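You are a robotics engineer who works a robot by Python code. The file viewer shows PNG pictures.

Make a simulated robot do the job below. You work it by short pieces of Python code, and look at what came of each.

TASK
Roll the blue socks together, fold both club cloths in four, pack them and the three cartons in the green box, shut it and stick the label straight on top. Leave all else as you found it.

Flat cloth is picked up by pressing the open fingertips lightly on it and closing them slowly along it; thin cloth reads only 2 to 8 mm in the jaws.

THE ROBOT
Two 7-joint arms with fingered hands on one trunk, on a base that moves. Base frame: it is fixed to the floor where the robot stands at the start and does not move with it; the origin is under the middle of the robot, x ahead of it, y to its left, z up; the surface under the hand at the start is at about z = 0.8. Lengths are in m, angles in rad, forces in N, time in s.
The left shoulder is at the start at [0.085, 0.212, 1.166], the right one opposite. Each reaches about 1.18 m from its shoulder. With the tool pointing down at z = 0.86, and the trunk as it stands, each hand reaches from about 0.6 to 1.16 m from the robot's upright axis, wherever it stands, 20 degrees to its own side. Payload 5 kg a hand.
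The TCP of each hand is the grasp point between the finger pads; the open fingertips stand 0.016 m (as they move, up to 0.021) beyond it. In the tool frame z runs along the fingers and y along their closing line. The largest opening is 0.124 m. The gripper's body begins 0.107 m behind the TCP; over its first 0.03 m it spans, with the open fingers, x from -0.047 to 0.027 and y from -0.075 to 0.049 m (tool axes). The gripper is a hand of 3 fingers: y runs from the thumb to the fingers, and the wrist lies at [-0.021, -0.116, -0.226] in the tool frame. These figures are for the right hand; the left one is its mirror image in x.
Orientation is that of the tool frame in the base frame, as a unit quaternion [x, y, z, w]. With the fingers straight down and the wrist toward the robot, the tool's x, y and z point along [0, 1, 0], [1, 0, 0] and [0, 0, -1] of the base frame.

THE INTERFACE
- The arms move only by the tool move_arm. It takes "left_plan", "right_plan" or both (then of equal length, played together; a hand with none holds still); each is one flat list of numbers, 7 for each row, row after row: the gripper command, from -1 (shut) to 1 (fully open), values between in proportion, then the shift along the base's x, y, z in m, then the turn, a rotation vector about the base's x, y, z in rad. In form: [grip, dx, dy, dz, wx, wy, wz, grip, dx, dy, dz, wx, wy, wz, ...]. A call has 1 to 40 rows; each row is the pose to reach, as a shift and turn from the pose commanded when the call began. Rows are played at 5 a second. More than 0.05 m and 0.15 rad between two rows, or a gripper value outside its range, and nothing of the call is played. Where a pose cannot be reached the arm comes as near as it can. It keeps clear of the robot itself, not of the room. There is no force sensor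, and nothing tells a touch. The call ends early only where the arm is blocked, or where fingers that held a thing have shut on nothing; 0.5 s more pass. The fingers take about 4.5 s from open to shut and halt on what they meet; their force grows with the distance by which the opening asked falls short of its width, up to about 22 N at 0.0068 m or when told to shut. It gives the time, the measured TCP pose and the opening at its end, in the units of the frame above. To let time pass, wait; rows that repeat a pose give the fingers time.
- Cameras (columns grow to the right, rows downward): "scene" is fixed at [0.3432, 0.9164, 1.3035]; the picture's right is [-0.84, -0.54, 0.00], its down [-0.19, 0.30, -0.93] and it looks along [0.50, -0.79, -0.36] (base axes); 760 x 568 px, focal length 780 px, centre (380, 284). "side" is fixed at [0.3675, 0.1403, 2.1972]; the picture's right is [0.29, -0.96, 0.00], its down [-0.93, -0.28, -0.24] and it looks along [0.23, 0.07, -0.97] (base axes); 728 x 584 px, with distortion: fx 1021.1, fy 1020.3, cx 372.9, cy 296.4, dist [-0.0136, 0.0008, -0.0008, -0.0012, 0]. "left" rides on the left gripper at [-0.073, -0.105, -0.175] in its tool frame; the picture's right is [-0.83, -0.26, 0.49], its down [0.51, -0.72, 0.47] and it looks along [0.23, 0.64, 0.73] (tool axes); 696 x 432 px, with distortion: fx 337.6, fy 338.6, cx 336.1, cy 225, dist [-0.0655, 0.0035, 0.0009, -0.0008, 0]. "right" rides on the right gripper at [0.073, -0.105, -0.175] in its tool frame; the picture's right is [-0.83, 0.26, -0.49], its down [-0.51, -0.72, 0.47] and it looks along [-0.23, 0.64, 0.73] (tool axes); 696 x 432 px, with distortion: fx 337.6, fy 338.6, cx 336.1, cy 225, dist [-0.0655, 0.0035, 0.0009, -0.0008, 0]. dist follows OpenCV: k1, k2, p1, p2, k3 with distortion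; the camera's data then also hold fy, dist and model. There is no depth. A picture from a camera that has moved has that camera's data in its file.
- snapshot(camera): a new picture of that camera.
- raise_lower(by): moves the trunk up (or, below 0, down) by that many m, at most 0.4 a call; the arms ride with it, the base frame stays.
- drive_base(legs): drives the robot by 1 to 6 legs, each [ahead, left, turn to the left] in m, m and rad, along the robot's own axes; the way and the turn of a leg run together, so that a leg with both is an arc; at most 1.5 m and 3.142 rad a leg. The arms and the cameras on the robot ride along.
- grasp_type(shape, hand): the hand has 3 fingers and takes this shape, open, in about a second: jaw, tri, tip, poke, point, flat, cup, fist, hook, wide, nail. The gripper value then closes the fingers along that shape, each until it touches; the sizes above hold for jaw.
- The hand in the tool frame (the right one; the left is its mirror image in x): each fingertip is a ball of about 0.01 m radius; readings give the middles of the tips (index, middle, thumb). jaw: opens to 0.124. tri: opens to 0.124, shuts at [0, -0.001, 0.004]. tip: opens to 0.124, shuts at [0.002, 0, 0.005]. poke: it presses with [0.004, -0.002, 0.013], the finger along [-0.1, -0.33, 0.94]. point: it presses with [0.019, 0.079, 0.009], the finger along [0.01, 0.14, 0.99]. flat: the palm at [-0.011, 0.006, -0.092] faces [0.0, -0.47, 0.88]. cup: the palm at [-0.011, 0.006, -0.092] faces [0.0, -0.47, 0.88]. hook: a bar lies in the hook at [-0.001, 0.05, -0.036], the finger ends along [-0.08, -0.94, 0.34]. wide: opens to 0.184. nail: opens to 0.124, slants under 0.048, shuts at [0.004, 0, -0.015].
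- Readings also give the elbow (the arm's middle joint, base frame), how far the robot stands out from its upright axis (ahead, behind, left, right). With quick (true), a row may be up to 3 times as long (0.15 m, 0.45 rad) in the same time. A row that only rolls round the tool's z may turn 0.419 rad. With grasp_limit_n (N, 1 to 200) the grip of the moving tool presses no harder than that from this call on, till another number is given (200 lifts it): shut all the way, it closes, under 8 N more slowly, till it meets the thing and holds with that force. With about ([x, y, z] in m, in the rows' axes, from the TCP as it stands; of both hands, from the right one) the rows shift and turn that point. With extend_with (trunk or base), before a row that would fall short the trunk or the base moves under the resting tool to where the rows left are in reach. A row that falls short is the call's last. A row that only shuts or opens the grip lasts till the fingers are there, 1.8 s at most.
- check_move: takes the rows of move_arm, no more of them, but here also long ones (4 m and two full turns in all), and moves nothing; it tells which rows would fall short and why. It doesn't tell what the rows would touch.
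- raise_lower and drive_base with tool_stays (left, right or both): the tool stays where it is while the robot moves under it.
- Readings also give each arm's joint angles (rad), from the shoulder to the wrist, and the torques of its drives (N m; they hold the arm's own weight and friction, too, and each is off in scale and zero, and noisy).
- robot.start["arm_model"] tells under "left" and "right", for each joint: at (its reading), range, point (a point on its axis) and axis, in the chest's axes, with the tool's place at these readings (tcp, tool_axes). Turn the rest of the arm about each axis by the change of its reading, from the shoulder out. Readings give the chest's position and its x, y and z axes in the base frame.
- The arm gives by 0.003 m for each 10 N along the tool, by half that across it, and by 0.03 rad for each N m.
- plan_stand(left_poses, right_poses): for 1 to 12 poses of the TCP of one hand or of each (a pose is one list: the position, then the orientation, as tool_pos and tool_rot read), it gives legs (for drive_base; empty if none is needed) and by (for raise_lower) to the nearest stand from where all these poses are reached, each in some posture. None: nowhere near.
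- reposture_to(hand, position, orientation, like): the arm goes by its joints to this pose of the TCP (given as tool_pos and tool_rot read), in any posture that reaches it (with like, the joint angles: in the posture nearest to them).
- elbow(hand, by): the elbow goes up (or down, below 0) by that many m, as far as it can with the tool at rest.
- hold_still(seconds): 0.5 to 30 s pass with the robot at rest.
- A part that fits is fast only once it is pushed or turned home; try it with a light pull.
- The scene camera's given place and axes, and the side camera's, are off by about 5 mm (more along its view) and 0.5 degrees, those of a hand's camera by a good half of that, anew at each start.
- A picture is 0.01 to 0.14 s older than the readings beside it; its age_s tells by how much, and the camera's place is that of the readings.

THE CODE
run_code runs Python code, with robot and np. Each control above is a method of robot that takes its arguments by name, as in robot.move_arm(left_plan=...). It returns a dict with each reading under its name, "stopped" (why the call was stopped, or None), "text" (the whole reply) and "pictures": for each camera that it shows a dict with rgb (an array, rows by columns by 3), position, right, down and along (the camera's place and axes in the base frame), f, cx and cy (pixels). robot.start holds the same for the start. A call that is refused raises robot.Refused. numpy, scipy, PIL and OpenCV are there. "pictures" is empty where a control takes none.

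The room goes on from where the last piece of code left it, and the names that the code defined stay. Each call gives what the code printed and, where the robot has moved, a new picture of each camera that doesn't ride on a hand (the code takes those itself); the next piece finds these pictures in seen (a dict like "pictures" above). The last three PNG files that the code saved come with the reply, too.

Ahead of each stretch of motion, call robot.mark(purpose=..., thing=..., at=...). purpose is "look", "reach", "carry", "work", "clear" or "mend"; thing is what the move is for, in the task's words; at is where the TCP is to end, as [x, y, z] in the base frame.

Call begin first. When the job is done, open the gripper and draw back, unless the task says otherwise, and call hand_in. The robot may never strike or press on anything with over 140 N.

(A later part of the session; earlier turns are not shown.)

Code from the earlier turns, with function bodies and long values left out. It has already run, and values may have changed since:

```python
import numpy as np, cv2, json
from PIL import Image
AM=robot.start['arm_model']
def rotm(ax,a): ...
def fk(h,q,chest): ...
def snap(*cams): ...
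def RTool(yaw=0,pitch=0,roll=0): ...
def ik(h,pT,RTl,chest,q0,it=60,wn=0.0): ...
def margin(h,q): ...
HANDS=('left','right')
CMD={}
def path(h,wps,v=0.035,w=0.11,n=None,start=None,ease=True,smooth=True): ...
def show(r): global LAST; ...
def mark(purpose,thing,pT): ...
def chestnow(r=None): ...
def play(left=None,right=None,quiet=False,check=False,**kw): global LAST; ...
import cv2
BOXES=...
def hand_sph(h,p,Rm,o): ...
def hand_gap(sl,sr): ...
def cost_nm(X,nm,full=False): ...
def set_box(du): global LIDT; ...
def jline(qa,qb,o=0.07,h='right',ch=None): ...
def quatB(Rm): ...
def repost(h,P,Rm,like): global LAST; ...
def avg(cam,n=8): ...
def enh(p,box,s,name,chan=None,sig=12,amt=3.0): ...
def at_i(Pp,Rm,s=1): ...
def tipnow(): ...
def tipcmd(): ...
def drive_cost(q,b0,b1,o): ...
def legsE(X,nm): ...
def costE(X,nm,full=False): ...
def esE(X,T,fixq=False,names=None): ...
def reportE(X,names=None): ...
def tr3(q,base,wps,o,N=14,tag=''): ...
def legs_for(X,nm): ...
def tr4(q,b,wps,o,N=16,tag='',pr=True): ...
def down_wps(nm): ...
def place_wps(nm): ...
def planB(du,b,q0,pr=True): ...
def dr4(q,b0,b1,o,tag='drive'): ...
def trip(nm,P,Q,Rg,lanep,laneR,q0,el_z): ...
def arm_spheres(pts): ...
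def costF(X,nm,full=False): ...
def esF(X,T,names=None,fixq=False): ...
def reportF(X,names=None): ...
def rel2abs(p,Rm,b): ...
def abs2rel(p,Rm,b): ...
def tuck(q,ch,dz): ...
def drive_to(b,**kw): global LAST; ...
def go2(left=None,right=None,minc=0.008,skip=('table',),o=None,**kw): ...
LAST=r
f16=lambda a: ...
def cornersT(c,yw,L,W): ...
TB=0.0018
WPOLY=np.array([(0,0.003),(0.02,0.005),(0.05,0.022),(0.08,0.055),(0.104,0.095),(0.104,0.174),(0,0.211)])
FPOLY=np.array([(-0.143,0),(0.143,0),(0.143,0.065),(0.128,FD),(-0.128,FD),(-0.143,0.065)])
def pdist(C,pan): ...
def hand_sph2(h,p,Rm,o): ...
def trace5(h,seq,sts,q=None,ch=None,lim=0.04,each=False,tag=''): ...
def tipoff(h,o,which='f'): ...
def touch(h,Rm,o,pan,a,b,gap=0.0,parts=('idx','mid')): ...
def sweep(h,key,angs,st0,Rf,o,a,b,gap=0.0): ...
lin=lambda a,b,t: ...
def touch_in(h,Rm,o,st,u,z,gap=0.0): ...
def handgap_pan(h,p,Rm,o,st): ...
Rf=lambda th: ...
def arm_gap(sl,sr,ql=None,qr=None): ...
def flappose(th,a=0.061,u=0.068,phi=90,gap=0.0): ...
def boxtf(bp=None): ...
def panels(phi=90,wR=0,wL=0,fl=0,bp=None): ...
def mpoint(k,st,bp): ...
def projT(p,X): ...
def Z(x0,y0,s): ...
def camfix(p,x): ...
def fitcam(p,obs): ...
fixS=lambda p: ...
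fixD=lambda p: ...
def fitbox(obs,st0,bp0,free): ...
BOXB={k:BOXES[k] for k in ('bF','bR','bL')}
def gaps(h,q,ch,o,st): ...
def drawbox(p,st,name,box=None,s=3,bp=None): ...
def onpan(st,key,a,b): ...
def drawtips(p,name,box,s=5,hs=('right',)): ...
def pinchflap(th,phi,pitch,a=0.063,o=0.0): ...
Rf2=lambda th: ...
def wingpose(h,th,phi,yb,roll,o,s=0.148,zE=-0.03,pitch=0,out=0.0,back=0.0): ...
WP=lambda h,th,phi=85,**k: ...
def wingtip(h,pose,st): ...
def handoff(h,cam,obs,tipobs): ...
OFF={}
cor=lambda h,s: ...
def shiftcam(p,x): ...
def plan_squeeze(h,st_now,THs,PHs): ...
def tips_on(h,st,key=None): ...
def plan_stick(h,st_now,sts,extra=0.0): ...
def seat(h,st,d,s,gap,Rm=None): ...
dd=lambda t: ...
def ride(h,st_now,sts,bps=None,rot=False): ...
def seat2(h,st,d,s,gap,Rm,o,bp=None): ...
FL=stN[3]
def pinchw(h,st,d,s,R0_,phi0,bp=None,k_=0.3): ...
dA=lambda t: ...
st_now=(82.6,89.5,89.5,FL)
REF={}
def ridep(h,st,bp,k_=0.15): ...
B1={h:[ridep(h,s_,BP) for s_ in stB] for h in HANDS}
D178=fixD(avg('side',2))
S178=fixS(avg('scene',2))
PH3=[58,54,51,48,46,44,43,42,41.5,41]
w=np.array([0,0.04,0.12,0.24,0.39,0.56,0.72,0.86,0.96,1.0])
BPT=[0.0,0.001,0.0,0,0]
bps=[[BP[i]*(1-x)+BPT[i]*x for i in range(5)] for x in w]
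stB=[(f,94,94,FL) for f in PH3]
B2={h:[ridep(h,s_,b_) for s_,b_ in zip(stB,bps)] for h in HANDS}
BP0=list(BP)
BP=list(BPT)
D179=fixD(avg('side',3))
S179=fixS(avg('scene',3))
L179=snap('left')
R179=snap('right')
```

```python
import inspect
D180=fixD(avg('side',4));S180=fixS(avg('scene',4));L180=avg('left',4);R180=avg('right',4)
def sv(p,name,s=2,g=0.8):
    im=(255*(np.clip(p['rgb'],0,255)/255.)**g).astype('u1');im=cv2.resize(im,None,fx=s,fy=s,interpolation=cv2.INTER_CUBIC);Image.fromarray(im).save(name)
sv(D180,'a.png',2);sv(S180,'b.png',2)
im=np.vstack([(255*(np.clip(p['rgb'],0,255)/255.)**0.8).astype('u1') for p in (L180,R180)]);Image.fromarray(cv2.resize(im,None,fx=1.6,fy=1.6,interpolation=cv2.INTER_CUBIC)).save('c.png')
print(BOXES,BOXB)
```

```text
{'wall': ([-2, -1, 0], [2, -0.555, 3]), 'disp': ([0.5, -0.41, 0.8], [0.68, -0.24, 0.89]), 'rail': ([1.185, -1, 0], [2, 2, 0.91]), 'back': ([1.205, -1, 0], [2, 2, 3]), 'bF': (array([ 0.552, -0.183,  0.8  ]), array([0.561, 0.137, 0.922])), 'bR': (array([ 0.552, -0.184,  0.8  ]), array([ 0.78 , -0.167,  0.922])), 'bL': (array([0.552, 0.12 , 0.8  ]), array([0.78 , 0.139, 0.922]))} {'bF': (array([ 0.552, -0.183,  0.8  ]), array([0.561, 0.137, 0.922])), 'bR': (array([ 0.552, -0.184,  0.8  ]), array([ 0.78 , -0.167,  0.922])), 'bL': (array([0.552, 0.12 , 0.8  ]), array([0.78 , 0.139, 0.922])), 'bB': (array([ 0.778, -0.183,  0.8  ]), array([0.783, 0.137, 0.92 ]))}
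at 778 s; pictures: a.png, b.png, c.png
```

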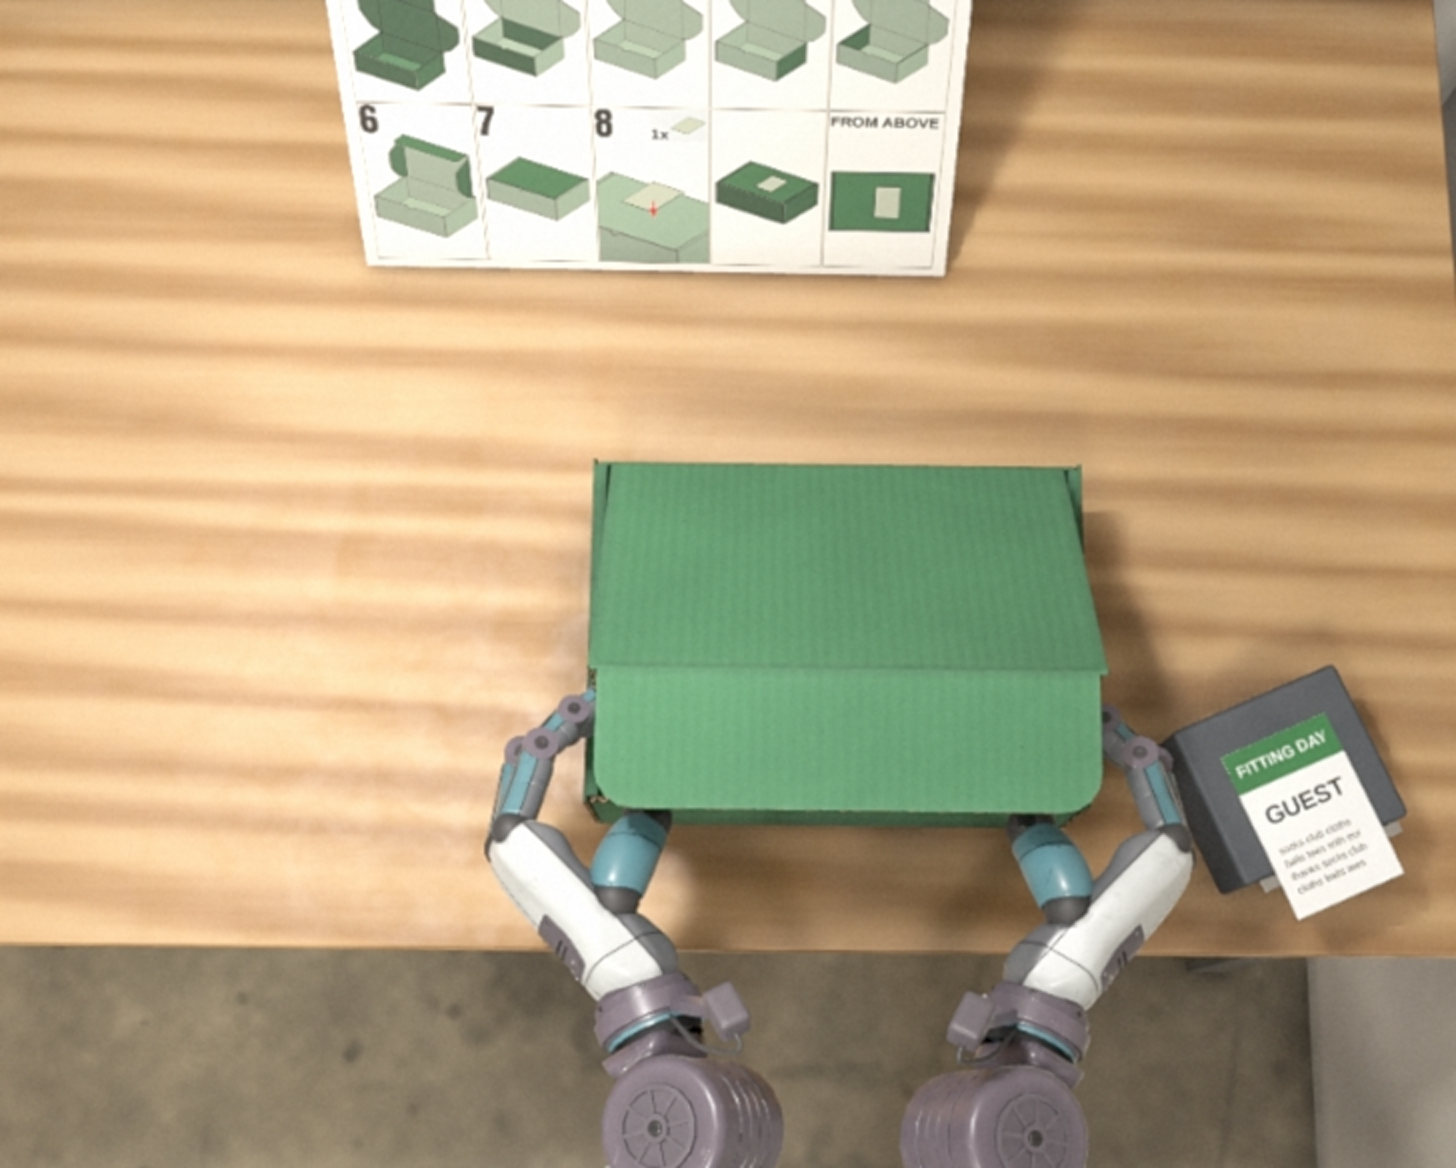

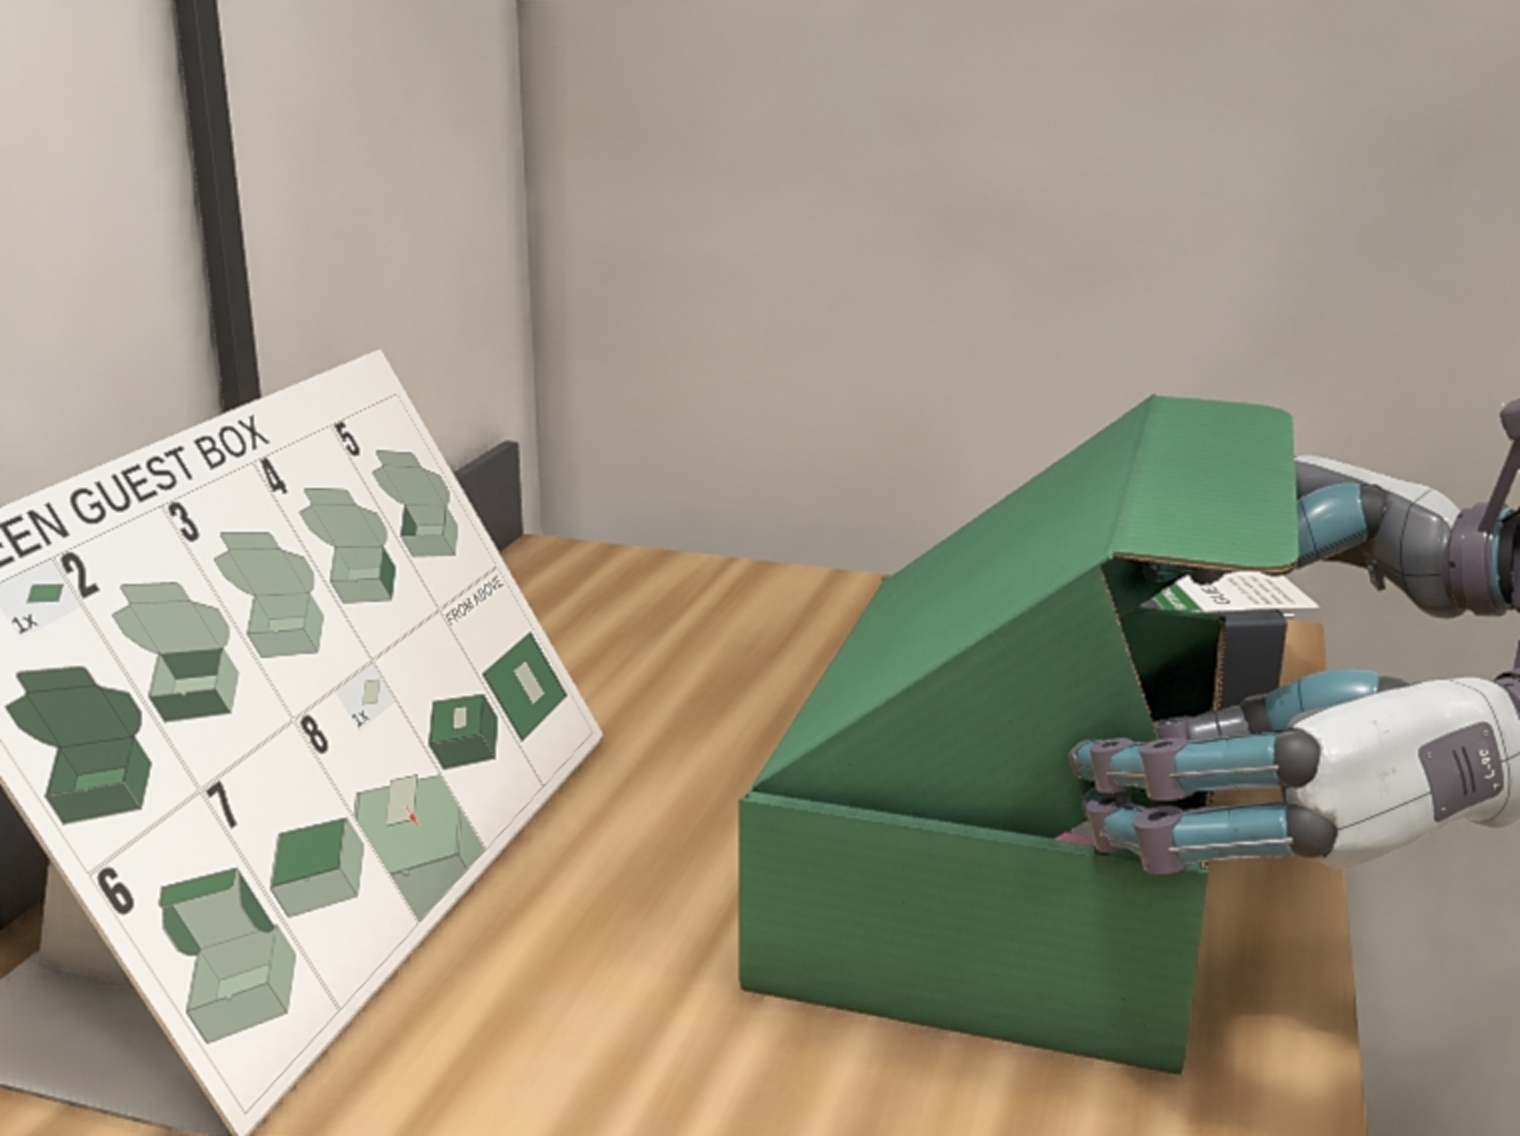

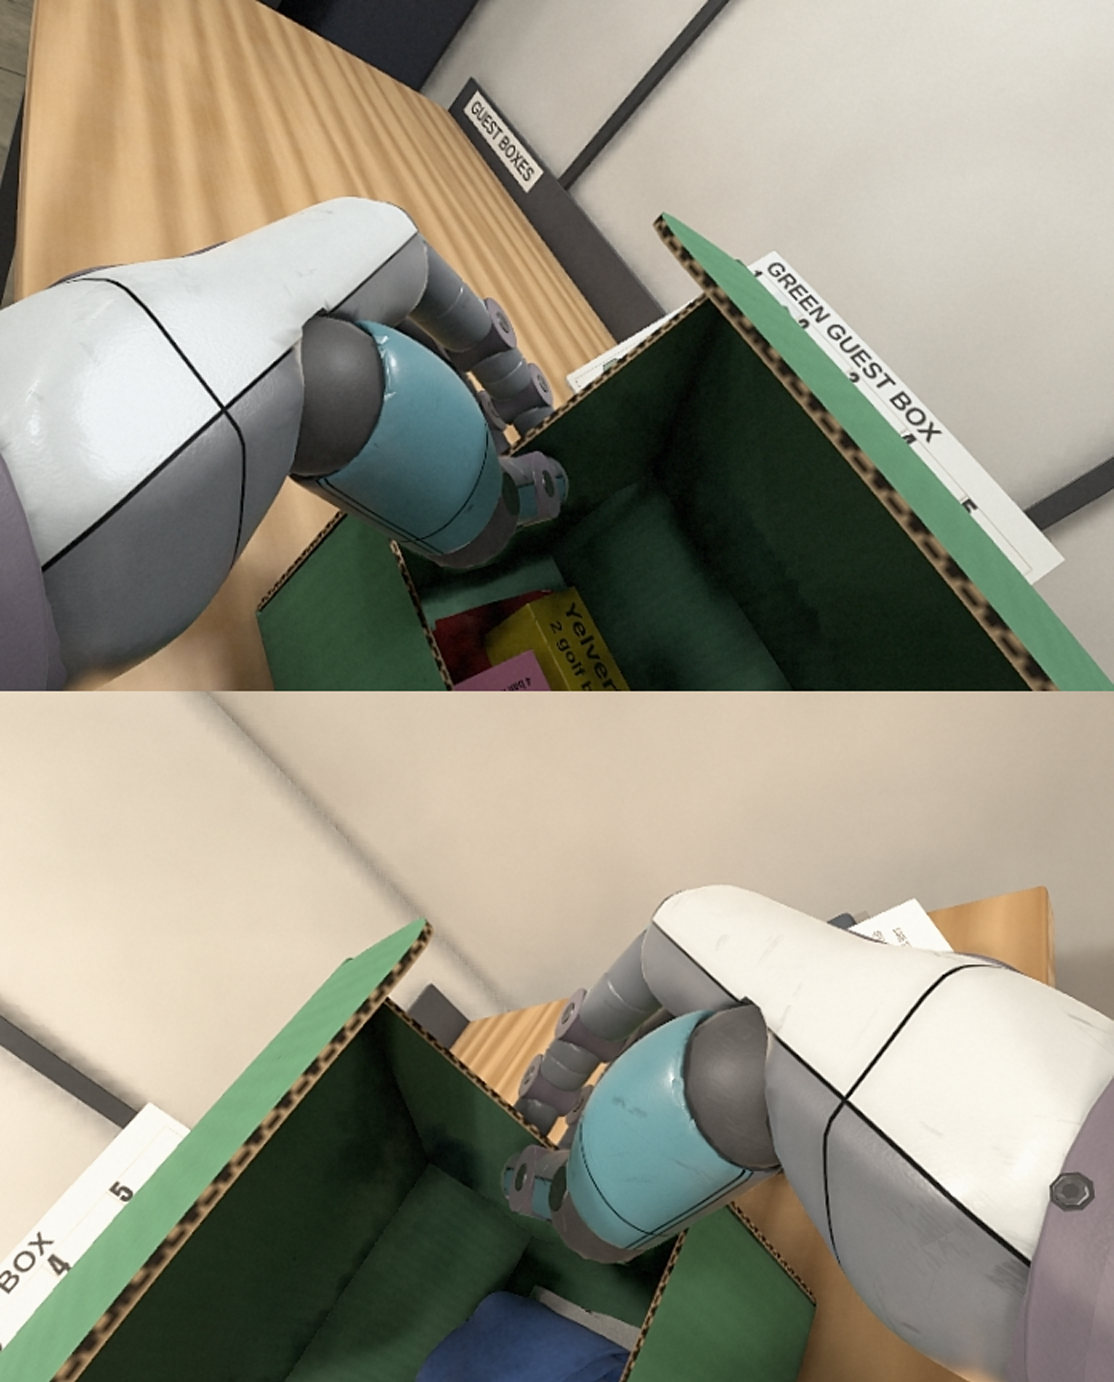

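```python
print(np.round(WPOLY,3).tolist());print(np.round(FPOLY,3).tolist());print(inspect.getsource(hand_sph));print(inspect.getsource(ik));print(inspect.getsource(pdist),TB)
BP=[0.005,-0.001,0.0,0,0]
st=(41.5,94,94,41)
O,e1,e2,m,P=panels(*st)['wR'];print(np.round([O+a*e1+b*e2 for a,b in P],3))
drawbox(S180,st,'a.png',(340,170,760,568),3);drawbox(D180,st,'b.png',(230,200,728,500),3)
ch=chestnow()
for h in HANDS: print(h,[np.round(j['range'],2).tolist() for j in robot.start['arm_model'][h]['joints']] if 'joints' in robot.start['arm_model'][h] else robot.start['arm_model'][h].keys())
for yw,pt,rl in [(-90,0,0),(-90,10,0),(-90,10,15),(-90,0,20),(-90,15,25),(-40,0,0),(-40,10,0)]:
    for u in (-0.02,0.04):
        seq=path('left',[([0.52,0.2,0.98],None,0.04),([0.62,0.24,1.05],RTool(0,20,-30),None),([0.80,u,1.0],RTool(yw,pt,rl),0.124),([0.80,u,0.89],None,None)])
        q=np.array(LAST['left_joint angles'],float);mm=9;em=0
        for p,Rm,o in seq:
            q,e,pts=ik('left',p,Rm,ch,q);em=max(em,e);mm=min(mm,margin('left',q))
        print((yw,pt,rl,u),np.round(q,2),round(em,4),round(mm,2),np.round(pts[3],2))
```

```text
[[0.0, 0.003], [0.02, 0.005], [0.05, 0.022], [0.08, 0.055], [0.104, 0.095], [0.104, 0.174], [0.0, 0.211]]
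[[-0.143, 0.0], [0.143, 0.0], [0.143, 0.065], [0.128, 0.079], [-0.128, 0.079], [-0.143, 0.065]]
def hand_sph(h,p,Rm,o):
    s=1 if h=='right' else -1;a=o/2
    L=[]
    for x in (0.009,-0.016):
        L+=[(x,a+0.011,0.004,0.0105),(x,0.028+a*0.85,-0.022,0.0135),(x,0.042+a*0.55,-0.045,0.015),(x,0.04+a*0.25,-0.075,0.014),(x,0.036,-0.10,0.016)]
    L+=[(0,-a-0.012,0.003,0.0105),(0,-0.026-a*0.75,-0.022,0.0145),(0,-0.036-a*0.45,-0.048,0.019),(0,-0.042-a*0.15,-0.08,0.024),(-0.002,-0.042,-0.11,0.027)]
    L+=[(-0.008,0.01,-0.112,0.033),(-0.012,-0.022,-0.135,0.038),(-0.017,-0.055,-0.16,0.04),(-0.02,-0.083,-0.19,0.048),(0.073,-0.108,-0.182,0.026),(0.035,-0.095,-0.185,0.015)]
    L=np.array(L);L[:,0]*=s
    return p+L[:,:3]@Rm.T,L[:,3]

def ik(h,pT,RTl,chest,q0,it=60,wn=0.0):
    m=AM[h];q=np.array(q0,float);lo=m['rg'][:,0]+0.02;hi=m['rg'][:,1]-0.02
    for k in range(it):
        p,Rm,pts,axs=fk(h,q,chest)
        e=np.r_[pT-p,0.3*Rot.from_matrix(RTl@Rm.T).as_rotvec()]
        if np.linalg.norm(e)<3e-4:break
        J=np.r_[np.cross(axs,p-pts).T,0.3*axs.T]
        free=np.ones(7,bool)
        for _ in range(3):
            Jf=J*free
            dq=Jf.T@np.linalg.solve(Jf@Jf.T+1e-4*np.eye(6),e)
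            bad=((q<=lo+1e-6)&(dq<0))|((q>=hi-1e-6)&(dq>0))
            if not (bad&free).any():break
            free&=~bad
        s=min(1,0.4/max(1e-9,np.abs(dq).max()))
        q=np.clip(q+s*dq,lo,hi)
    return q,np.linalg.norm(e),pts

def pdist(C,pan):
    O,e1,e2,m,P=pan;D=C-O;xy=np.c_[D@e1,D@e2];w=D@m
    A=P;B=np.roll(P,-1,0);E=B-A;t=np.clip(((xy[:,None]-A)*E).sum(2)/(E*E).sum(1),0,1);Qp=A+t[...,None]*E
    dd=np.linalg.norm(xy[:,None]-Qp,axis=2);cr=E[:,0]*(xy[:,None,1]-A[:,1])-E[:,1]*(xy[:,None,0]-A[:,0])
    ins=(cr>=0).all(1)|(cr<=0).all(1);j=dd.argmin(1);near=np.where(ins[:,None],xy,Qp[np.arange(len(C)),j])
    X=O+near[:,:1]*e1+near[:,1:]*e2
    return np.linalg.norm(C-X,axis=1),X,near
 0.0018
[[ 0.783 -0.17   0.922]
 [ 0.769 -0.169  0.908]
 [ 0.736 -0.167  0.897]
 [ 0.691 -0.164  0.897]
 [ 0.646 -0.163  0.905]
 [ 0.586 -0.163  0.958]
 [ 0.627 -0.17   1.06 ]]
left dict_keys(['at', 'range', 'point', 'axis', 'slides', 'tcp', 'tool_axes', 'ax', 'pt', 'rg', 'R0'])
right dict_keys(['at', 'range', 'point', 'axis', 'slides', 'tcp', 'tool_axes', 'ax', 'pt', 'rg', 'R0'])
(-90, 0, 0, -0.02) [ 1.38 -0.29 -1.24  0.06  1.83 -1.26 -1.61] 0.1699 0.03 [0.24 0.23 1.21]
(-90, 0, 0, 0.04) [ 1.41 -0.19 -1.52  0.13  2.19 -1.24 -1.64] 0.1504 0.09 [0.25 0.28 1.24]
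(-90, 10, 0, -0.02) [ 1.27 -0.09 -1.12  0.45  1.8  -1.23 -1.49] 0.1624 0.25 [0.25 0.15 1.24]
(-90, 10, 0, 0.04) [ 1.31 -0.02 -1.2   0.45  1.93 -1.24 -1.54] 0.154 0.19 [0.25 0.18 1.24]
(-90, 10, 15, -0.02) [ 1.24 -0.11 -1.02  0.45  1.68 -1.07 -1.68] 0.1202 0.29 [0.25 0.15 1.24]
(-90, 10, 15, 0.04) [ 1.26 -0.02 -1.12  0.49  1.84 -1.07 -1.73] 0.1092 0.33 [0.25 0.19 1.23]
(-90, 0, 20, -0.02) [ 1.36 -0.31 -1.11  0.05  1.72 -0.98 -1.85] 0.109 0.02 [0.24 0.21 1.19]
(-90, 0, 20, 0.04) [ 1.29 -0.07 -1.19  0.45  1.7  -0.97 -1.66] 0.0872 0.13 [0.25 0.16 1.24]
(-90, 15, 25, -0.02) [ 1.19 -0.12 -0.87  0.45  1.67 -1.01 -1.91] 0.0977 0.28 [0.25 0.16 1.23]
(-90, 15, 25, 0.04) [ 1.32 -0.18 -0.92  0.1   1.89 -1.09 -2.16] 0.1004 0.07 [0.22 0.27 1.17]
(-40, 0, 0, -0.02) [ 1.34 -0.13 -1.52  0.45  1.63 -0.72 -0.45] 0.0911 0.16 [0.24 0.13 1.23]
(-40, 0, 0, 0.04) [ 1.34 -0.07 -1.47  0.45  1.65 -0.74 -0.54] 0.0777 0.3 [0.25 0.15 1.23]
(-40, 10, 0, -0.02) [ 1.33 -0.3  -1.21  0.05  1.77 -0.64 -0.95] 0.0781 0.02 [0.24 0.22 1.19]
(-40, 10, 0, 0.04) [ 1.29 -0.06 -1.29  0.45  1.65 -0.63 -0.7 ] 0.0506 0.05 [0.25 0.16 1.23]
at 778 s; pictures: a.png, b.png
```

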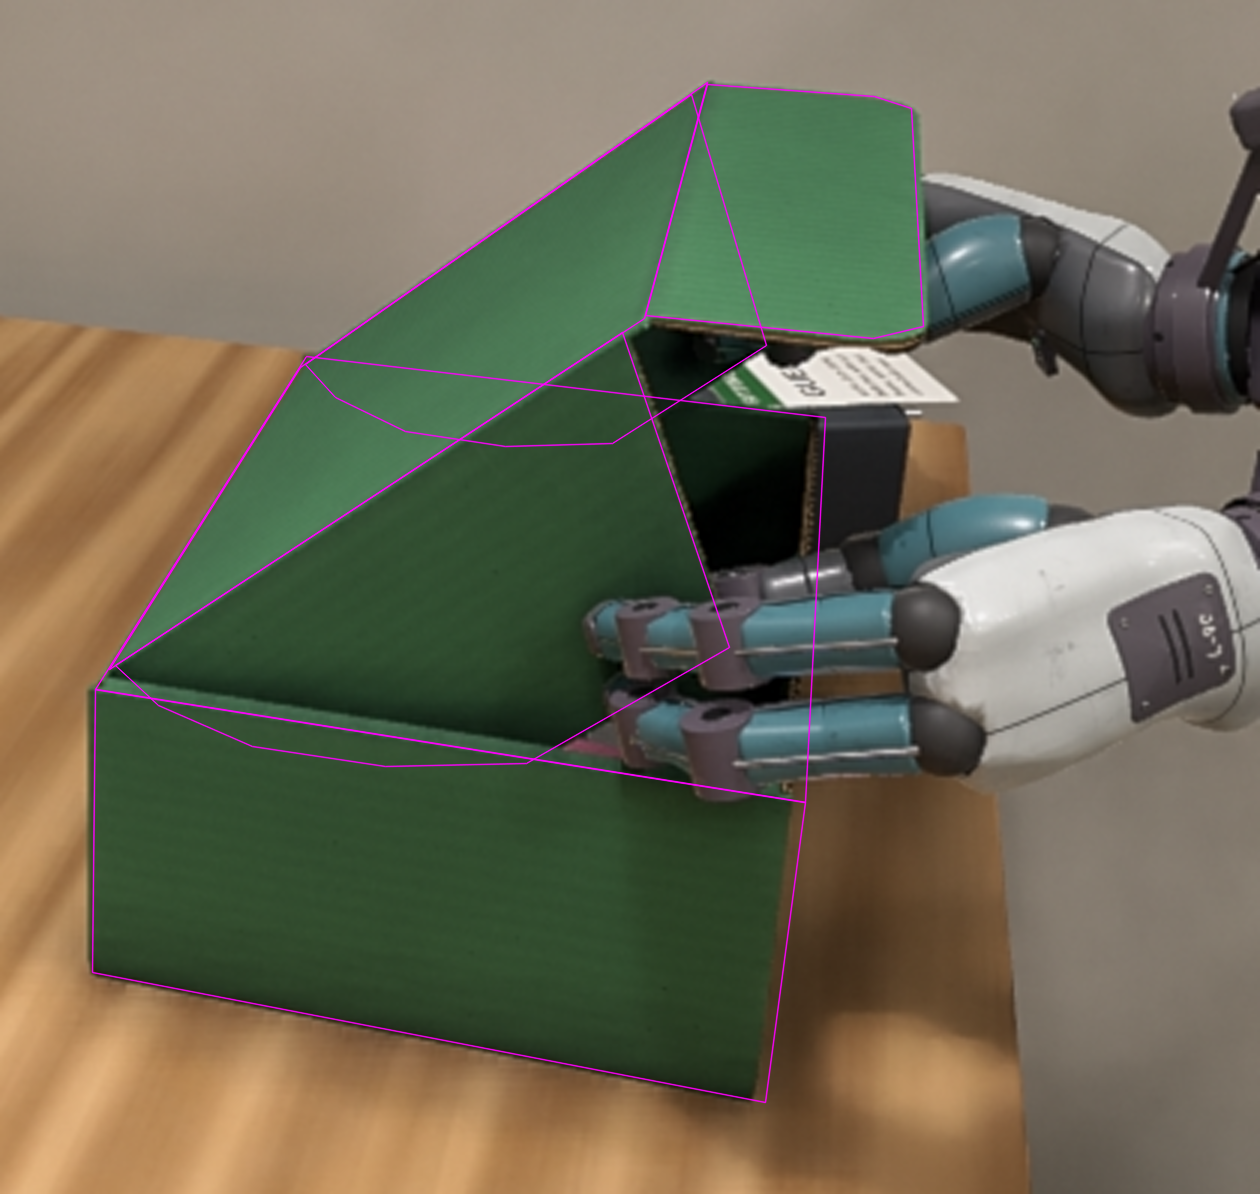

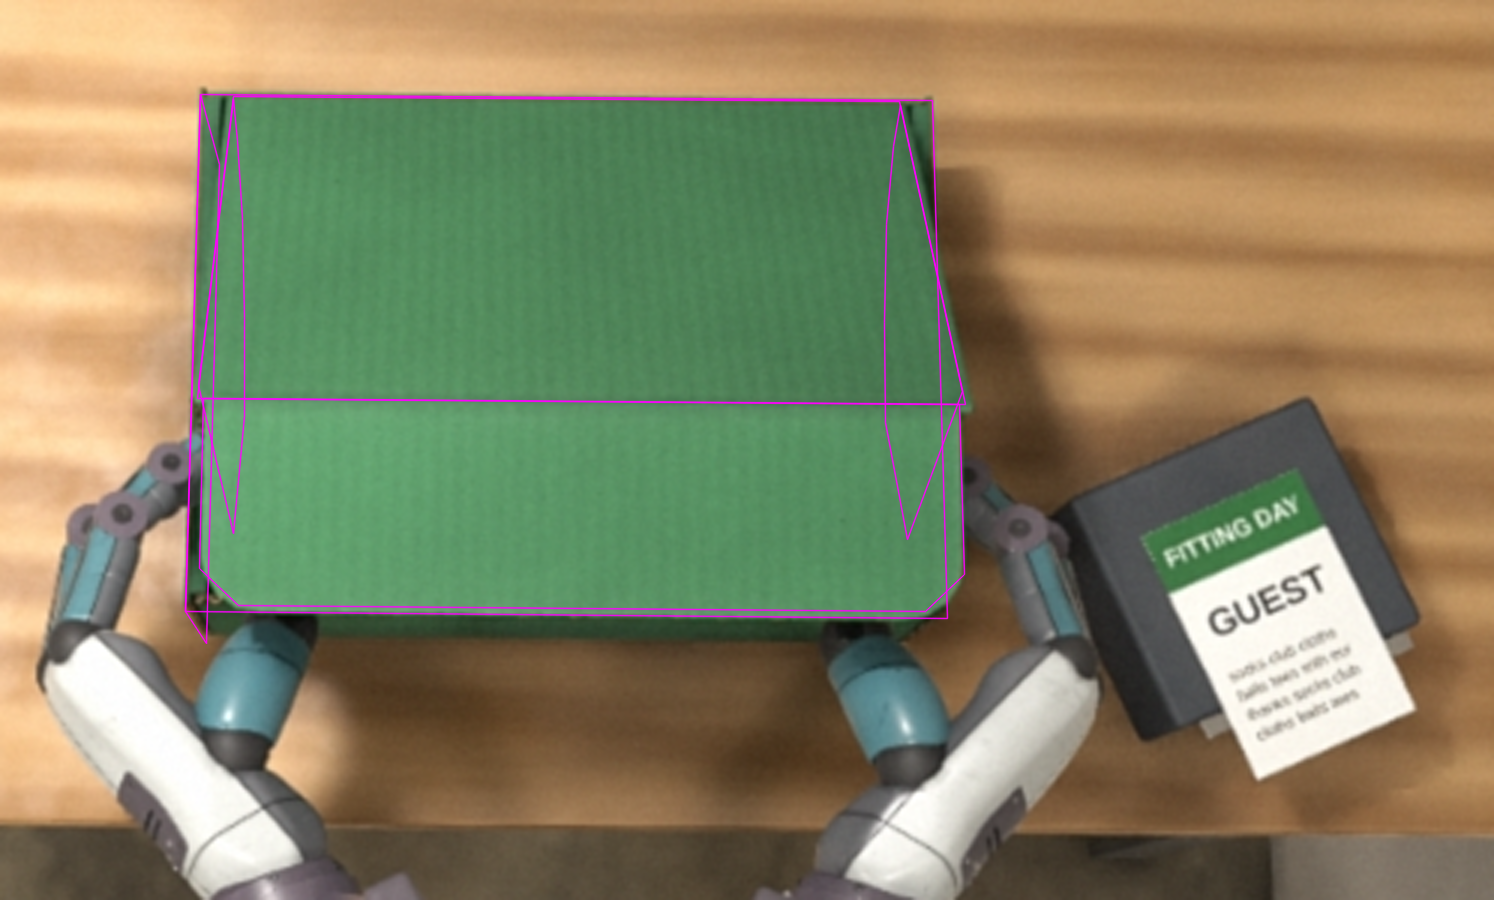

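```python
ch=chestnow();print(np.round(fk('left',np.array(LAST['left_joint angles']),ch)[2],3));print(np.round(AM['left']['rg'],2).tolist())
print({k:LAST[k] for k in LAST if 'stands' in k or 'out' in k})
NB=0.781+BP[0]+0.002
def backpose(yw,pt,rl,o,uf,zf=0.897):
    Rm=RTool(yw,pt,rl);ti=Rm@tipoff('left',o,'i');tm=Rm@tipoff('left',o,'m');t=ti if ti[0]<tm[0] else tm
    return np.array([NB+0.0105,uf,zf])-t,Rm
import time;t0=time.time();res=[]
q0=np.array([1.0,0.1,-1.0,0.9,1.2,-0.6,0.0])
for yw in (-50,-35,-20,-5):
  for pt in (-10,0,12,24):
    for rl in (-45,-30,-15,0):
      for o in (0.08,0.124):
        best=None
        for uf in np.arange(0.04,0.125,0.01):
            p,Rm=backpose(yw,pt,rl,o,uf);C,Rr,lab=hand_sph2('left',p,Rm,o)
            g=min((pdist(C,pan)[0]-Rr-TB).min() for pan in panels(39,88,88,60).values())
            Cb=C-[BP[0],BP[1],0];lo=np.array([0.552,-0.184,0.8]);hi=np.array([0.781,0.139,0.922]);d=np.linalg.norm(Cb-np.clip(Cb,lo,hi),axis=1)-Rr
            th=np.array([l[:3] not in('idx','mid') for l in lab]);tb=(C[:,2]-Rr).min()-0.808
            if g>0.006 and d[th].min()>0.006 and d[~th].min()>-0.002 and tb>0.01: best=(uf,p,Rm);break
        if best:
            q,e,pts=ik('left',best[1],best[2],ch,q0,it=80);res.append((round(best[0],3),round(e,3),yw,pt,rl,o,round(margin('left',q),2),np.round(q,2).tolist(),np.round(best[1],3).tolist()))
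print(time.time()-t0)
for r in sorted(res,key=lambda r:(r[1]>0.002,r[0],r[1]))[:40]: print(r)
```

```text
[[-0.191  0.146  1.376]
 [-0.206  0.228  1.376]
 [-0.161  0.244  1.241]
 [-0.026  0.264  0.933]
 [ 0.105  0.2    0.93 ]
 [ 0.36   0.056  0.997]
 [ 0.41   0.077  0.984]]
[[-1.15, 2.97], [-0.4, 2.57], [-2.57, 2.57], [0.03, 2.51], [-2.86, 2.86], [-2.01, 2.01], [-3.0, 3.0]]
{"left joints allow a turn about the tool's z of": [6.283, -2.094], "right joints allow a turn about the tool's z of": [2.793, -5.934], 'stands out': [0.81, 0.26, 0.3, 0.48]}
1.3411695957183838
(np.float64(0.1), np.float64(0.0), -20, 0, -15, 0.124, np.float64(0.5), [1.24, 0.1, -1.01, 0.62, 1.27, -0.86, -0.17], [0.733, 0.134, 0.899])
(np.float64(0.11), np.float64(0.0), -20, -10, 0, 0.124, np.float64(0.42), [1.35, 0.01, -1.16, 0.54, 1.07, -0.99, -0.07], [0.735, 0.143, 0.914])
(np.float64(0.12), np.float64(0.0), -20, 0, -15, 0.08, np.float64(0.32), [1.31, 0.0, -0.97, 0.36, 1.36, -0.84, -0.37], [0.754, 0.147, 0.899])
(np.float64(0.12), np.float64(0.001), -20, 12, -45, 0.124, np.float64(0.12), [1.23, 0.0, -0.66, 0.16, 1.84, -0.9, -0.72], [0.73, 0.143, 0.883])
(np.float64(0.04), np.float64(0.079), -50, 0, -15, 0.124, np.float64(0.41), [1.29, 0.01, -1.08, 0.45, 1.61, -1.1, -0.8], [0.759, 0.102, 0.899])
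(np.float64(0.04), np.float64(0.101), -50, -10, -15, 0.124, np.float64(0.39), [1.34, -0.01, -1.16, 0.45, 1.53, -1.22, -0.7], [0.763, 0.103, 0.911])
(np.float64(0.04), np.float64(0.123), -50, 0, -30, 0.124, np.float64(0.42), [1.26, 0.03, -0.98, 0.45, 1.68, -1.26, -0.74], [0.759, 0.102, 0.896])
(np.float64(0.04), np.float64(0.147), -50, -10, -30, 0.124, np.float64(0.42), [1.31, 0.02, -1.06, 0.45, 1.62, -1.39, -0.68], [0.765, 0.105, 0.907])
(np.float64(0.04), np.float64(0.161), -50, 0, -45, 0.124, np.float64(0.42), [1.23, 0.05, -0.91, 0.45, 1.77, -1.41, -0.65], [0.759, 0.102, 0.893])
(np.float64(0.04), np.float64(0.188), -50, -10, -45, 0.124, np.float64(0.42), [1.28, 0.05, -0.97, 0.45, 1.71, -1.53, -0.61], [0.767, 0.106, 0.902])
(np.float64(0.05), np.float64(0.097), -50, 12, -30, 0.124, np.float64(0.42), [1.19, 0.04, -0.86, 0.46, 1.75, -1.14, -0.86], [0.754, 0.107, 0.883])
(np.float64(0.06), np.float64(0.058), -35, -10, -15, 0.124, np.float64(0.41), [1.34, 0.01, -1.2, 0.45, 1.53, -1.09, -0.47], [0.748, 0.111, 0.911])
(np.float64(0.06), np.float64(0.099), -35, -10, -30, 0.124, np.float64(0.42), [1.29, 0.04, -1.05, 0.45, 1.63, -1.23, -0.49], [0.749, 0.114, 0.907])
(np.float64(0.06), np.float64(0.131), -50, 12, -45, 0.124, np.float64(0.42), [1.17, 0.07, -0.81, 0.45, 1.84, -1.28, -0.73], [0.751, 0.114, 0.883])
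(np.float64(0.06), np.float64(0.137), -35, -10, -45, 0.124, np.float64(0.42), [1.24, 0.06, -0.94, 0.45, 1.74, -1.36, -0.48], [0.751, 0.116, 0.902])
(np.float64(0.07), np.float64(0.023), -35, 0, -15, 0.124, np.float64(0.22), [1.35, -0.04, -1.1, 0.26, 1.65, -0.93, -0.7], [0.744, 0.12, 0.899])
(np.float64(0.07), np.float64(0.069), -35, 0, -30, 0.124, np.float64(0.42), [1.25, 0.06, -0.98, 0.45, 1.68, -1.09, -0.58], [0.744, 0.12, 0.896])
(np.float64(0.07), np.float64(0.095), -50, 0, -15, 0.08, np.float64(0.42), [1.29, 0.02, -1.07, 0.45, 1.61, -1.11, -0.81], [0.773, 0.115, 0.899])
(np.float64(0.07), np.float64(0.106), -35, 0, -45, 0.124, np.float64(0.42), [1.2, 0.07, -0.87, 0.45, 1.78, -1.22, -0.54], [0.744, 0.119, 0.893])
(np.float64(0.07), np.float64(0.116), -50, -10, -15, 0.08, np.float64(0.4), [1.33, 0.0, -1.15, 0.45, 1.53, -1.22, -0.72], [0.776, 0.116, 0.907])
(np.float64(0.07), np.float64(0.16), -50, -10, -30, 0.08, np.float64(0.42), [1.31, 0.03, -1.05, 0.45, 1.62, -1.39, -0.68], [0.778, 0.117, 0.904])
(np.float64(0.07), np.float64(0.201), -50, -10, -45, 0.08, np.float64(0.42), [1.28, 0.06, -0.97, 0.45, 1.71, -1.54, -0.61], [0.778, 0.118, 0.9])
(np.float64(0.08), np.float64(0.009), -35, -10, 0, 0.124, np.float64(0.29), [1.4, -0.08, -1.21, 0.32, 1.33, -0.97, -0.5], [0.745, 0.128, 0.914])
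(np.float64(0.08), np.float64(0.035), -35, 12, -30, 0.124, np.float64(0.42), [1.18, 0.06, -0.85, 0.45, 1.73, -0.94, -0.71], [0.741, 0.123, 0.883])
(np.float64(0.08), np.float64(0.066), -50, -10, 0, 0.08, np.float64(0.39), [1.37, -0.01, -1.3, 0.45, 1.49, -1.03, -0.72], [0.774, 0.124, 0.91])
(np.float64(0.08), np.float64(0.102), -50, 24, -45, 0.124, np.float64(0.47), [1.08, 0.09, -0.71, 0.51, 1.92, -1.14, -0.82], [0.745, 0.125, 0.872])
(np.float64(0.08), np.float64(0.113), -50, 12, -30, 0.08, np.float64(0.42), [1.2, 0.05, -0.86, 0.45, 1.76, -1.16, -0.86], [0.769, 0.122, 0.887])
(np.float64(0.08), np.float64(0.137), -50, 0, -30, 0.08, np.float64(0.42), [1.26, 0.05, -0.98, 0.45, 1.69, -1.28, -0.76], [0.773, 0.125, 0.896])
(np.float64(0.08), np.float64(0.175), -50, 0, -45, 0.08, np.float64(0.42), [1.23, 0.07, -0.9, 0.45, 1.77, -1.43, -0.66], [0.773, 0.125, 0.893])
(np.float64(0.09), np.float64(0.048), -35, 0, -15, 0.08, np.float64(0.42), [1.3, 0.04, -1.13, 0.45, 1.6, -0.94, -0.58], [0.762, 0.127, 0.899])
(np.float64(0.09), np.float64(0.049), -20, -10, -30, 0.124, np.float64(0.42), [1.29, 0.06, -1.07, 0.45, 1.63, -1.07, -0.3], [0.737, 0.129, 0.907])
(np.float64(0.09), np.float64(0.072), -35, 12, -45, 0.124, np.float64(0.42), [1.14, 0.08, -0.76, 0.45, 1.82, -1.08, -0.65], [0.738, 0.13, 0.883])
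(np.float64(0.09), np.float64(0.078), -35, -10, -15, 0.08, np.float64(0.42), [1.34, 0.02, -1.19, 0.45, 1.53, -1.09, -0.48], [0.765, 0.128, 0.907])
(np.float64(0.09), np.float64(0.083), -20, -10, -45, 0.124, np.float64(0.42), [1.22, 0.08, -0.92, 0.45, 1.74, -1.18, -0.35], [0.738, 0.131, 0.902])
(np.float64(0.09), np.float64(0.089), -35, 0, -30, 0.08, np.float64(0.42), [1.25, 0.06, -0.98, 0.45, 1.68, -1.1, -0.58], [0.762, 0.127, 0.896])
(np.float64(0.09), np.float64(0.118), -35, -10, -30, 0.08, np.float64(0.42), [1.29, 0.05, -1.05, 0.45, 1.63, -1.24, -0.51], [0.766, 0.13, 0.904])
(np.float64(0.09), np.float64(0.125), -35, 0, -45, 0.08, np.float64(0.42), [1.2, 0.07, -0.87, 0.45, 1.78, -1.23, -0.54], [0.762, 0.127, 0.893])
(np.float64(0.09), np.float64(0.147), -50, 12, -45, 0.08, np.float64(0.42), [1.17, 0.08, -0.81, 0.45, 1.84, -1.3, -0.73], [0.767, 0.13, 0.886])
(np.float64(0.09), np.float64(0.155), -35, -10, -45, 0.08, np.float64(0.42), [1.25, 0.08, -0.94, 0.45, 1.74, -1.37, -0.49], [0.767, 0.131, 0.9])
(np.float64(0.1), np.float64(0.005), -20, 0, -30, 0.124, np.float64(0.05), [1.35, -0.07, -0.86, 0.09, 1.64, -0.94, -0.61], [0.733, 0.134, 0.896])
at 778 s; pictures: none, as the robot has not moved
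```

```python
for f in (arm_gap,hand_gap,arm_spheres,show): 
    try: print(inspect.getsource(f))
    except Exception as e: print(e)
from scipy.optimize import brentq
def strad(phi,th,b,u,o,yw=0,rl=0,pt=None,gl=0.0,gf=0.0,ptmin=None):
    "right thumb ball on the flap at depth b; pitch so that the fingers stand gl over the lid"
    P=panels(phi,88,88,th);O,e1,e2,m,_=P['flap'];c=O+(u-O[1])*e1+b*e2+(0.0105+TB+gf)*m
    def pose(pt_): Rm=RTool(yw,pt_,rl);return c-Rm@tipoff('right',o,'t'),Rm
    def g(pt_):
        p,Rm=pose(pt_);Ol,_,_,ml,_=P['lid'];return min((p+Rm@tipoff('right',o,w)-Ol)@ml for w in 'im')-0.0105-TB-gl
    if pt is None:
        pt=brentq(g,-60,75)
        if ptmin is not None: pt=max(pt,ptmin)
    p,Rm=pose(pt);return (p,Rm,o),pt,g(pt)+gl
def hgap(a,b):
    Ca,Ra,la=hand_sph2('left',*a);Cb,Rb_,lb=hand_sph2('right',*b);d=np.linalg.norm(Ca[:,None]-Cb[None],axis=2)-Ra[:,None]-Rb_[None];i,j=np.unravel_index(d.argmin(),d.shape);return round(float(d[i,j]),3),la[i],lb[j]
for yw,pt,rl,uf in [(-22,0,-12,0.098),(-25,0,-10,0.095),(-25,3,-15,0.095),(-28,0,-10,0.09),(-20,0,-15,0.10)]:
    p,Rm=backpose(yw,pt,rl,0.124,uf);q,e,pts=ik('left',p-OFF['left'],Rm,ch,q0,it=80)
    print((yw,pt,rl,uf),np.round(p,3),np.round(q,2),round(e,4),{k:(round(float(v),3),l) for k,(v,l) in gaps('left',q,ch,0.124,(39,88,88,60)).items() if v<0.03})
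LB=backpose(-23,0,-13,0.124,0.097)+(0.124,)
qr=np.array([0.7,0.3,-0.6,1.4,0.5,-0.8,0.8])
for yw,rl in [(0,0),(0,15),(-10,15),(-10,25),(10,10)]:
    print(yw,rl)
    for s_ in [(41,43,0.055),(33,80,0.06),(27,105,0.055),(15,97,0.036)]:
        P_,pt,g=strad(*s_,0.072,0.065,yw,rl,ptmin=15)
        q,e,pts=ik('right',P_[0],P_[1],ch,qr,it=80)
        print('   ',s_,np.round(P_[0],3),round(pt,1),round(g,3),np.round(q,2),round(e,3),hgap(LB,P_))
```

```text
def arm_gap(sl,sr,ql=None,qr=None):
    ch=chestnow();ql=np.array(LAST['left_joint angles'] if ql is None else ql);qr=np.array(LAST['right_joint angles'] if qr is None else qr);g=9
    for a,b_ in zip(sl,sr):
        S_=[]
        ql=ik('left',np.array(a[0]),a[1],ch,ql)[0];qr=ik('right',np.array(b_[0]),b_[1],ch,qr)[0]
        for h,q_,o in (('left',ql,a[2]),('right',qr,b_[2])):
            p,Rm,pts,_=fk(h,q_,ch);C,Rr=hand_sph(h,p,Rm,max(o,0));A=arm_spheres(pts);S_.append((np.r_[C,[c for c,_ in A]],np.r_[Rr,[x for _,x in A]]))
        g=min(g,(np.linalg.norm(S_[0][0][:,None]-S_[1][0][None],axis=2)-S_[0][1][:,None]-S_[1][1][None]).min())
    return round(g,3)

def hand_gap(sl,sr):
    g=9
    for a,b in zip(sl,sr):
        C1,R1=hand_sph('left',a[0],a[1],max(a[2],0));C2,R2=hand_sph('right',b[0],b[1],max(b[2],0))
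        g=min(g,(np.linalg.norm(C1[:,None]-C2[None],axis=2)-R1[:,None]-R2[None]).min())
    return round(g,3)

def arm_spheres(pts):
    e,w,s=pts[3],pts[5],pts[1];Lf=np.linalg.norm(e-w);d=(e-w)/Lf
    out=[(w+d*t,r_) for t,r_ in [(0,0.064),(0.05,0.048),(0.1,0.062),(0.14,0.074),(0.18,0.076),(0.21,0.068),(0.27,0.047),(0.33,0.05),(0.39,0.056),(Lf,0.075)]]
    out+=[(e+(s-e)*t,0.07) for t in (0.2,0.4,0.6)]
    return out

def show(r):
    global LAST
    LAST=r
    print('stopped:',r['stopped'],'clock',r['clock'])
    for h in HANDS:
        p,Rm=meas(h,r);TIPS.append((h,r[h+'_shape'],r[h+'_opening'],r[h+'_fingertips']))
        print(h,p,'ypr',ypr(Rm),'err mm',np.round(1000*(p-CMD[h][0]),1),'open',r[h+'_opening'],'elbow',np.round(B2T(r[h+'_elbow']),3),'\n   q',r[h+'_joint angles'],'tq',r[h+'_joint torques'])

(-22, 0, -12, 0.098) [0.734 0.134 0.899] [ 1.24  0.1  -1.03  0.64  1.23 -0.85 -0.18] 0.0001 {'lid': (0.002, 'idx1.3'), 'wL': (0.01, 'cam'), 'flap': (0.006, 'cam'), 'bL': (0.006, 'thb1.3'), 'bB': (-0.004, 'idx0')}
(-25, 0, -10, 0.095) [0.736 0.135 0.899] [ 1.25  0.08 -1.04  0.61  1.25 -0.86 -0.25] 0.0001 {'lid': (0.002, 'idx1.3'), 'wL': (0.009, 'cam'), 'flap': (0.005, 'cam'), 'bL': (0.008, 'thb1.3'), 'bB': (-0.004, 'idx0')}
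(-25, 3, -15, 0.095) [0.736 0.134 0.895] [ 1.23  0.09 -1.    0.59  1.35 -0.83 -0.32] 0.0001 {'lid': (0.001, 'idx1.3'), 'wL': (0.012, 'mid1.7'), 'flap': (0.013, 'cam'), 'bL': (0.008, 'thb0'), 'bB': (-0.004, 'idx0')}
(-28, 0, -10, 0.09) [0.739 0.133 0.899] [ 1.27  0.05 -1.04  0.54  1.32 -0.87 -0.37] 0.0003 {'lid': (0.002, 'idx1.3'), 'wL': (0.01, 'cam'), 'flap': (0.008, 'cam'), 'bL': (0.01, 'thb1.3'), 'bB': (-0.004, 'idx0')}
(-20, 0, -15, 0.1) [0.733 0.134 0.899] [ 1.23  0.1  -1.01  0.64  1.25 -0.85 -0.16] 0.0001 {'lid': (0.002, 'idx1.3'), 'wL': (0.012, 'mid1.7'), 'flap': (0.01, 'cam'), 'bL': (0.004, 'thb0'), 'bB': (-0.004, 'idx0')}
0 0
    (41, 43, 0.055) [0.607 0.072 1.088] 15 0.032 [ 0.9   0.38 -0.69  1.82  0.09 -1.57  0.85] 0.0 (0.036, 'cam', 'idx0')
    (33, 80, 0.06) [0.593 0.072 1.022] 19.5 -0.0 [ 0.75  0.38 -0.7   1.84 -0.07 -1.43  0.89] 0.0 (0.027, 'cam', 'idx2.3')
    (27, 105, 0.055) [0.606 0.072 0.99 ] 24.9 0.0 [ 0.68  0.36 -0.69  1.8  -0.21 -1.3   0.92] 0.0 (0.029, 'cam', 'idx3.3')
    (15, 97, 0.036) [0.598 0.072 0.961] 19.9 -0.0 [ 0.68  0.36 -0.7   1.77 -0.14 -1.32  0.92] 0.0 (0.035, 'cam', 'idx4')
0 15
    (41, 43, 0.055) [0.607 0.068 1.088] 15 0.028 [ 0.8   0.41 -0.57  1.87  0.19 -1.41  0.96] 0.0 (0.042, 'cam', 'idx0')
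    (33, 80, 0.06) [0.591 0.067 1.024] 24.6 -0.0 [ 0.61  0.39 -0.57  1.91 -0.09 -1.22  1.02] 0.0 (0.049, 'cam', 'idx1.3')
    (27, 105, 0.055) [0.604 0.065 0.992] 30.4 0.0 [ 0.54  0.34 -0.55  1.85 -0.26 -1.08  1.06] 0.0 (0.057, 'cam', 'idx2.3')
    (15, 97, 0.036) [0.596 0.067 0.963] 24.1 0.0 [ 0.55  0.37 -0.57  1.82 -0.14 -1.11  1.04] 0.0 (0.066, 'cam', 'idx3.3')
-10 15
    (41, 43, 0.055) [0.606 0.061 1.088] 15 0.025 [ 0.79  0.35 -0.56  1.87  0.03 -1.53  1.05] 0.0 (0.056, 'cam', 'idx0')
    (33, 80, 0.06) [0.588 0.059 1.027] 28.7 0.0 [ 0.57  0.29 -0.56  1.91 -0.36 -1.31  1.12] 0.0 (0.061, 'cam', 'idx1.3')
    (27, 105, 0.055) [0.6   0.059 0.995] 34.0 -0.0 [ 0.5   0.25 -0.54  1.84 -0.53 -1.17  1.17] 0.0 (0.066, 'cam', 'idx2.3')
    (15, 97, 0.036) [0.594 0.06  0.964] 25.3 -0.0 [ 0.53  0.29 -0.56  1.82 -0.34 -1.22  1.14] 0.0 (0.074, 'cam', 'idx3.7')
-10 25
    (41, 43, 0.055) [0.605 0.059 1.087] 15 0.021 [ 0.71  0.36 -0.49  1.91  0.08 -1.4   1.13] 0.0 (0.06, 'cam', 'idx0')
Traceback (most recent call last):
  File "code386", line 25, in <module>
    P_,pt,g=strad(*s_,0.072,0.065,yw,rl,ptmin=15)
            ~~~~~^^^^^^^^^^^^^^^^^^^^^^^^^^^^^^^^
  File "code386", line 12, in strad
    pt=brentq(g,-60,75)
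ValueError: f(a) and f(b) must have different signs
at 778 s; pictures: none, as the robot has not moved
```

```python
res=[]
for yw in (-30,-25,-20,-15):
  for pt in (0,5,10):
    for rl in (-15,-20,-25,-30):
      for uf in (0.09,0.10):
        p,Rm=backpose(yw,pt,rl,0.124,uf);p=p+[0.004,0,0];q,e,pts=ik('left',p-OFF['left'],Rm,ch,q0,it=80)
        if e>0.001: continue
        G=[gaps('left',q,ch,0.124,s) for s in ((42,88,88,42),(38,88,88,80))];g={k:min(G[0][k],G[1][k]) for k in G[0]}
        res.append((round(float(min(g[k][0] for k in('wL','flap','bL'))),3),yw,pt,rl,uf,round(float(q[3]),2),{k:(round(float(g[k][0]),3),g[k][1]) for k in('lid','wL','flap','bL','bB')}))
for r in sorted(res,key=lambda r:-r[0])[:14]: print(r)
```

```text
(0.013, -30, 5, -15, 0.09, 0.43, {'lid': (0.005, 'idx1.3'), 'wL': (0.017, 'mid2.3'), 'flap': (0.02, 'cam'), 'bL': (0.013, 'thb0'), 'bB': (-0.0, 'idx0')})
(0.013, -30, 5, -15, 0.1, 0.43, {'lid': (0.005, 'idx1.3'), 'wL': (0.014, 'idx1.7'), 'flap': (0.03, 'cam'), 'bL': (0.013, 'idx1.7'), 'bB': (-0.0, 'idx0')})
(0.013, -25, 0, -15, 0.1, 0.45, {'lid': (0.007, 'idx1.3'), 'wL': (0.016, 'idx1.7'), 'flap': (0.017, 'cam'), 'bL': (0.013, 'mid0'), 'bB': (-0.0, 'idx0')})
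(0.013, -25, 0, -20, 0.1, 0.16, {'lid': (0.007, 'idx1.3'), 'wL': (0.015, 'idx1.7'), 'flap': (0.032, 'cam'), 'bL': (0.013, 'mid0'), 'bB': (-0.0, 'idx0')})
(0.012, -25, 5, -15, 0.1, 0.6, {'lid': (0.004, 'idx1.3'), 'wL': (0.013, 'idx1.7'), 'flap': (0.014, 'cam'), 'bL': (0.012, 'idx1.7'), 'bB': (-0.0, 'idx0')})
(0.011, -25, 5, -20, 0.1, 0.49, {'lid': (0.005, 'idx1.3'), 'wL': (0.012, 'idx1.7'), 'flap': (0.029, 'cam'), 'bL': (0.011, 'thb0'), 'bB': (-0.0, 'idx0')})
(0.01, -25, 5, -25, 0.1, 0.31, {'lid': (0.006, 'idx1.3'), 'wL': (0.011, 'idx1.7'), 'flap': (0.043, 'cam'), 'bL': (0.01, 'thb0'), 'bB': (-0.0, 'idx0')})
(0.009, -30, 10, -15, 0.09, 0.57, {'lid': (0.002, 'idx1.3'), 'wL': (0.012, 'mid2.3'), 'flap': (0.023, 'cam'), 'bL': (0.009, 'thb0'), 'bB': (-0.0, 'idx0')})
(0.009, -30, 10, -15, 0.1, 0.56, {'lid': (0.002, 'idx1.3'), 'wL': (0.01, 'idx2.3'), 'flap': (0.033, 'cam'), 'bL': (0.009, 'idx1.7'), 'bB': (-0.0, 'idx0')})
(0.009, -30, 10, -20, 0.1, 0.43, {'lid': (0.003, 'idx1.3'), 'wL': (0.009, 'idx2'), 'flap': (0.045, 'cam'), 'bL': (0.009, 'idx1.7'), 'bB': (-0.0, 'idx0')})
(0.008, -25, 10, -15, 0.1, 0.7, {'lid': (0.002, 'idx1.3'), 'wL': (0.009, 'idx2.3'), 'flap': (0.017, 'cam'), 'bL': (0.008, 'thb0'), 'bB': (-0.0, 'idx0')})
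(0.007, -30, 10, -20, 0.09, 0.44, {'lid': (0.003, 'idx1.3'), 'wL': (0.012, 'idx2.7'), 'flap': (0.035, 'cam'), 'bL': (0.007, 'thb0'), 'bB': (-0.0, 'idx0')})
(0.006, -25, 10, -20, 0.1, 0.62, {'lid': (0.003, 'idx1.3'), 'wL': (0.008, 'idx2'), 'flap': (0.029, 'cam'), 'bL': (0.006, 'thb0'), 'bB': (-0.0, 'idx0')})
(0.005, -25, 0, -15, 0.09, 0.45, {'lid': (0.006, 'cam'), 'wL': (0.009, 'cam'), 'flap': (0.008, 'cam'), 'bL': (0.005, 'thb0'), 'bB': (-0.0, 'idx0')})
at 778 s; pictures: none, as the robot has not moved
```

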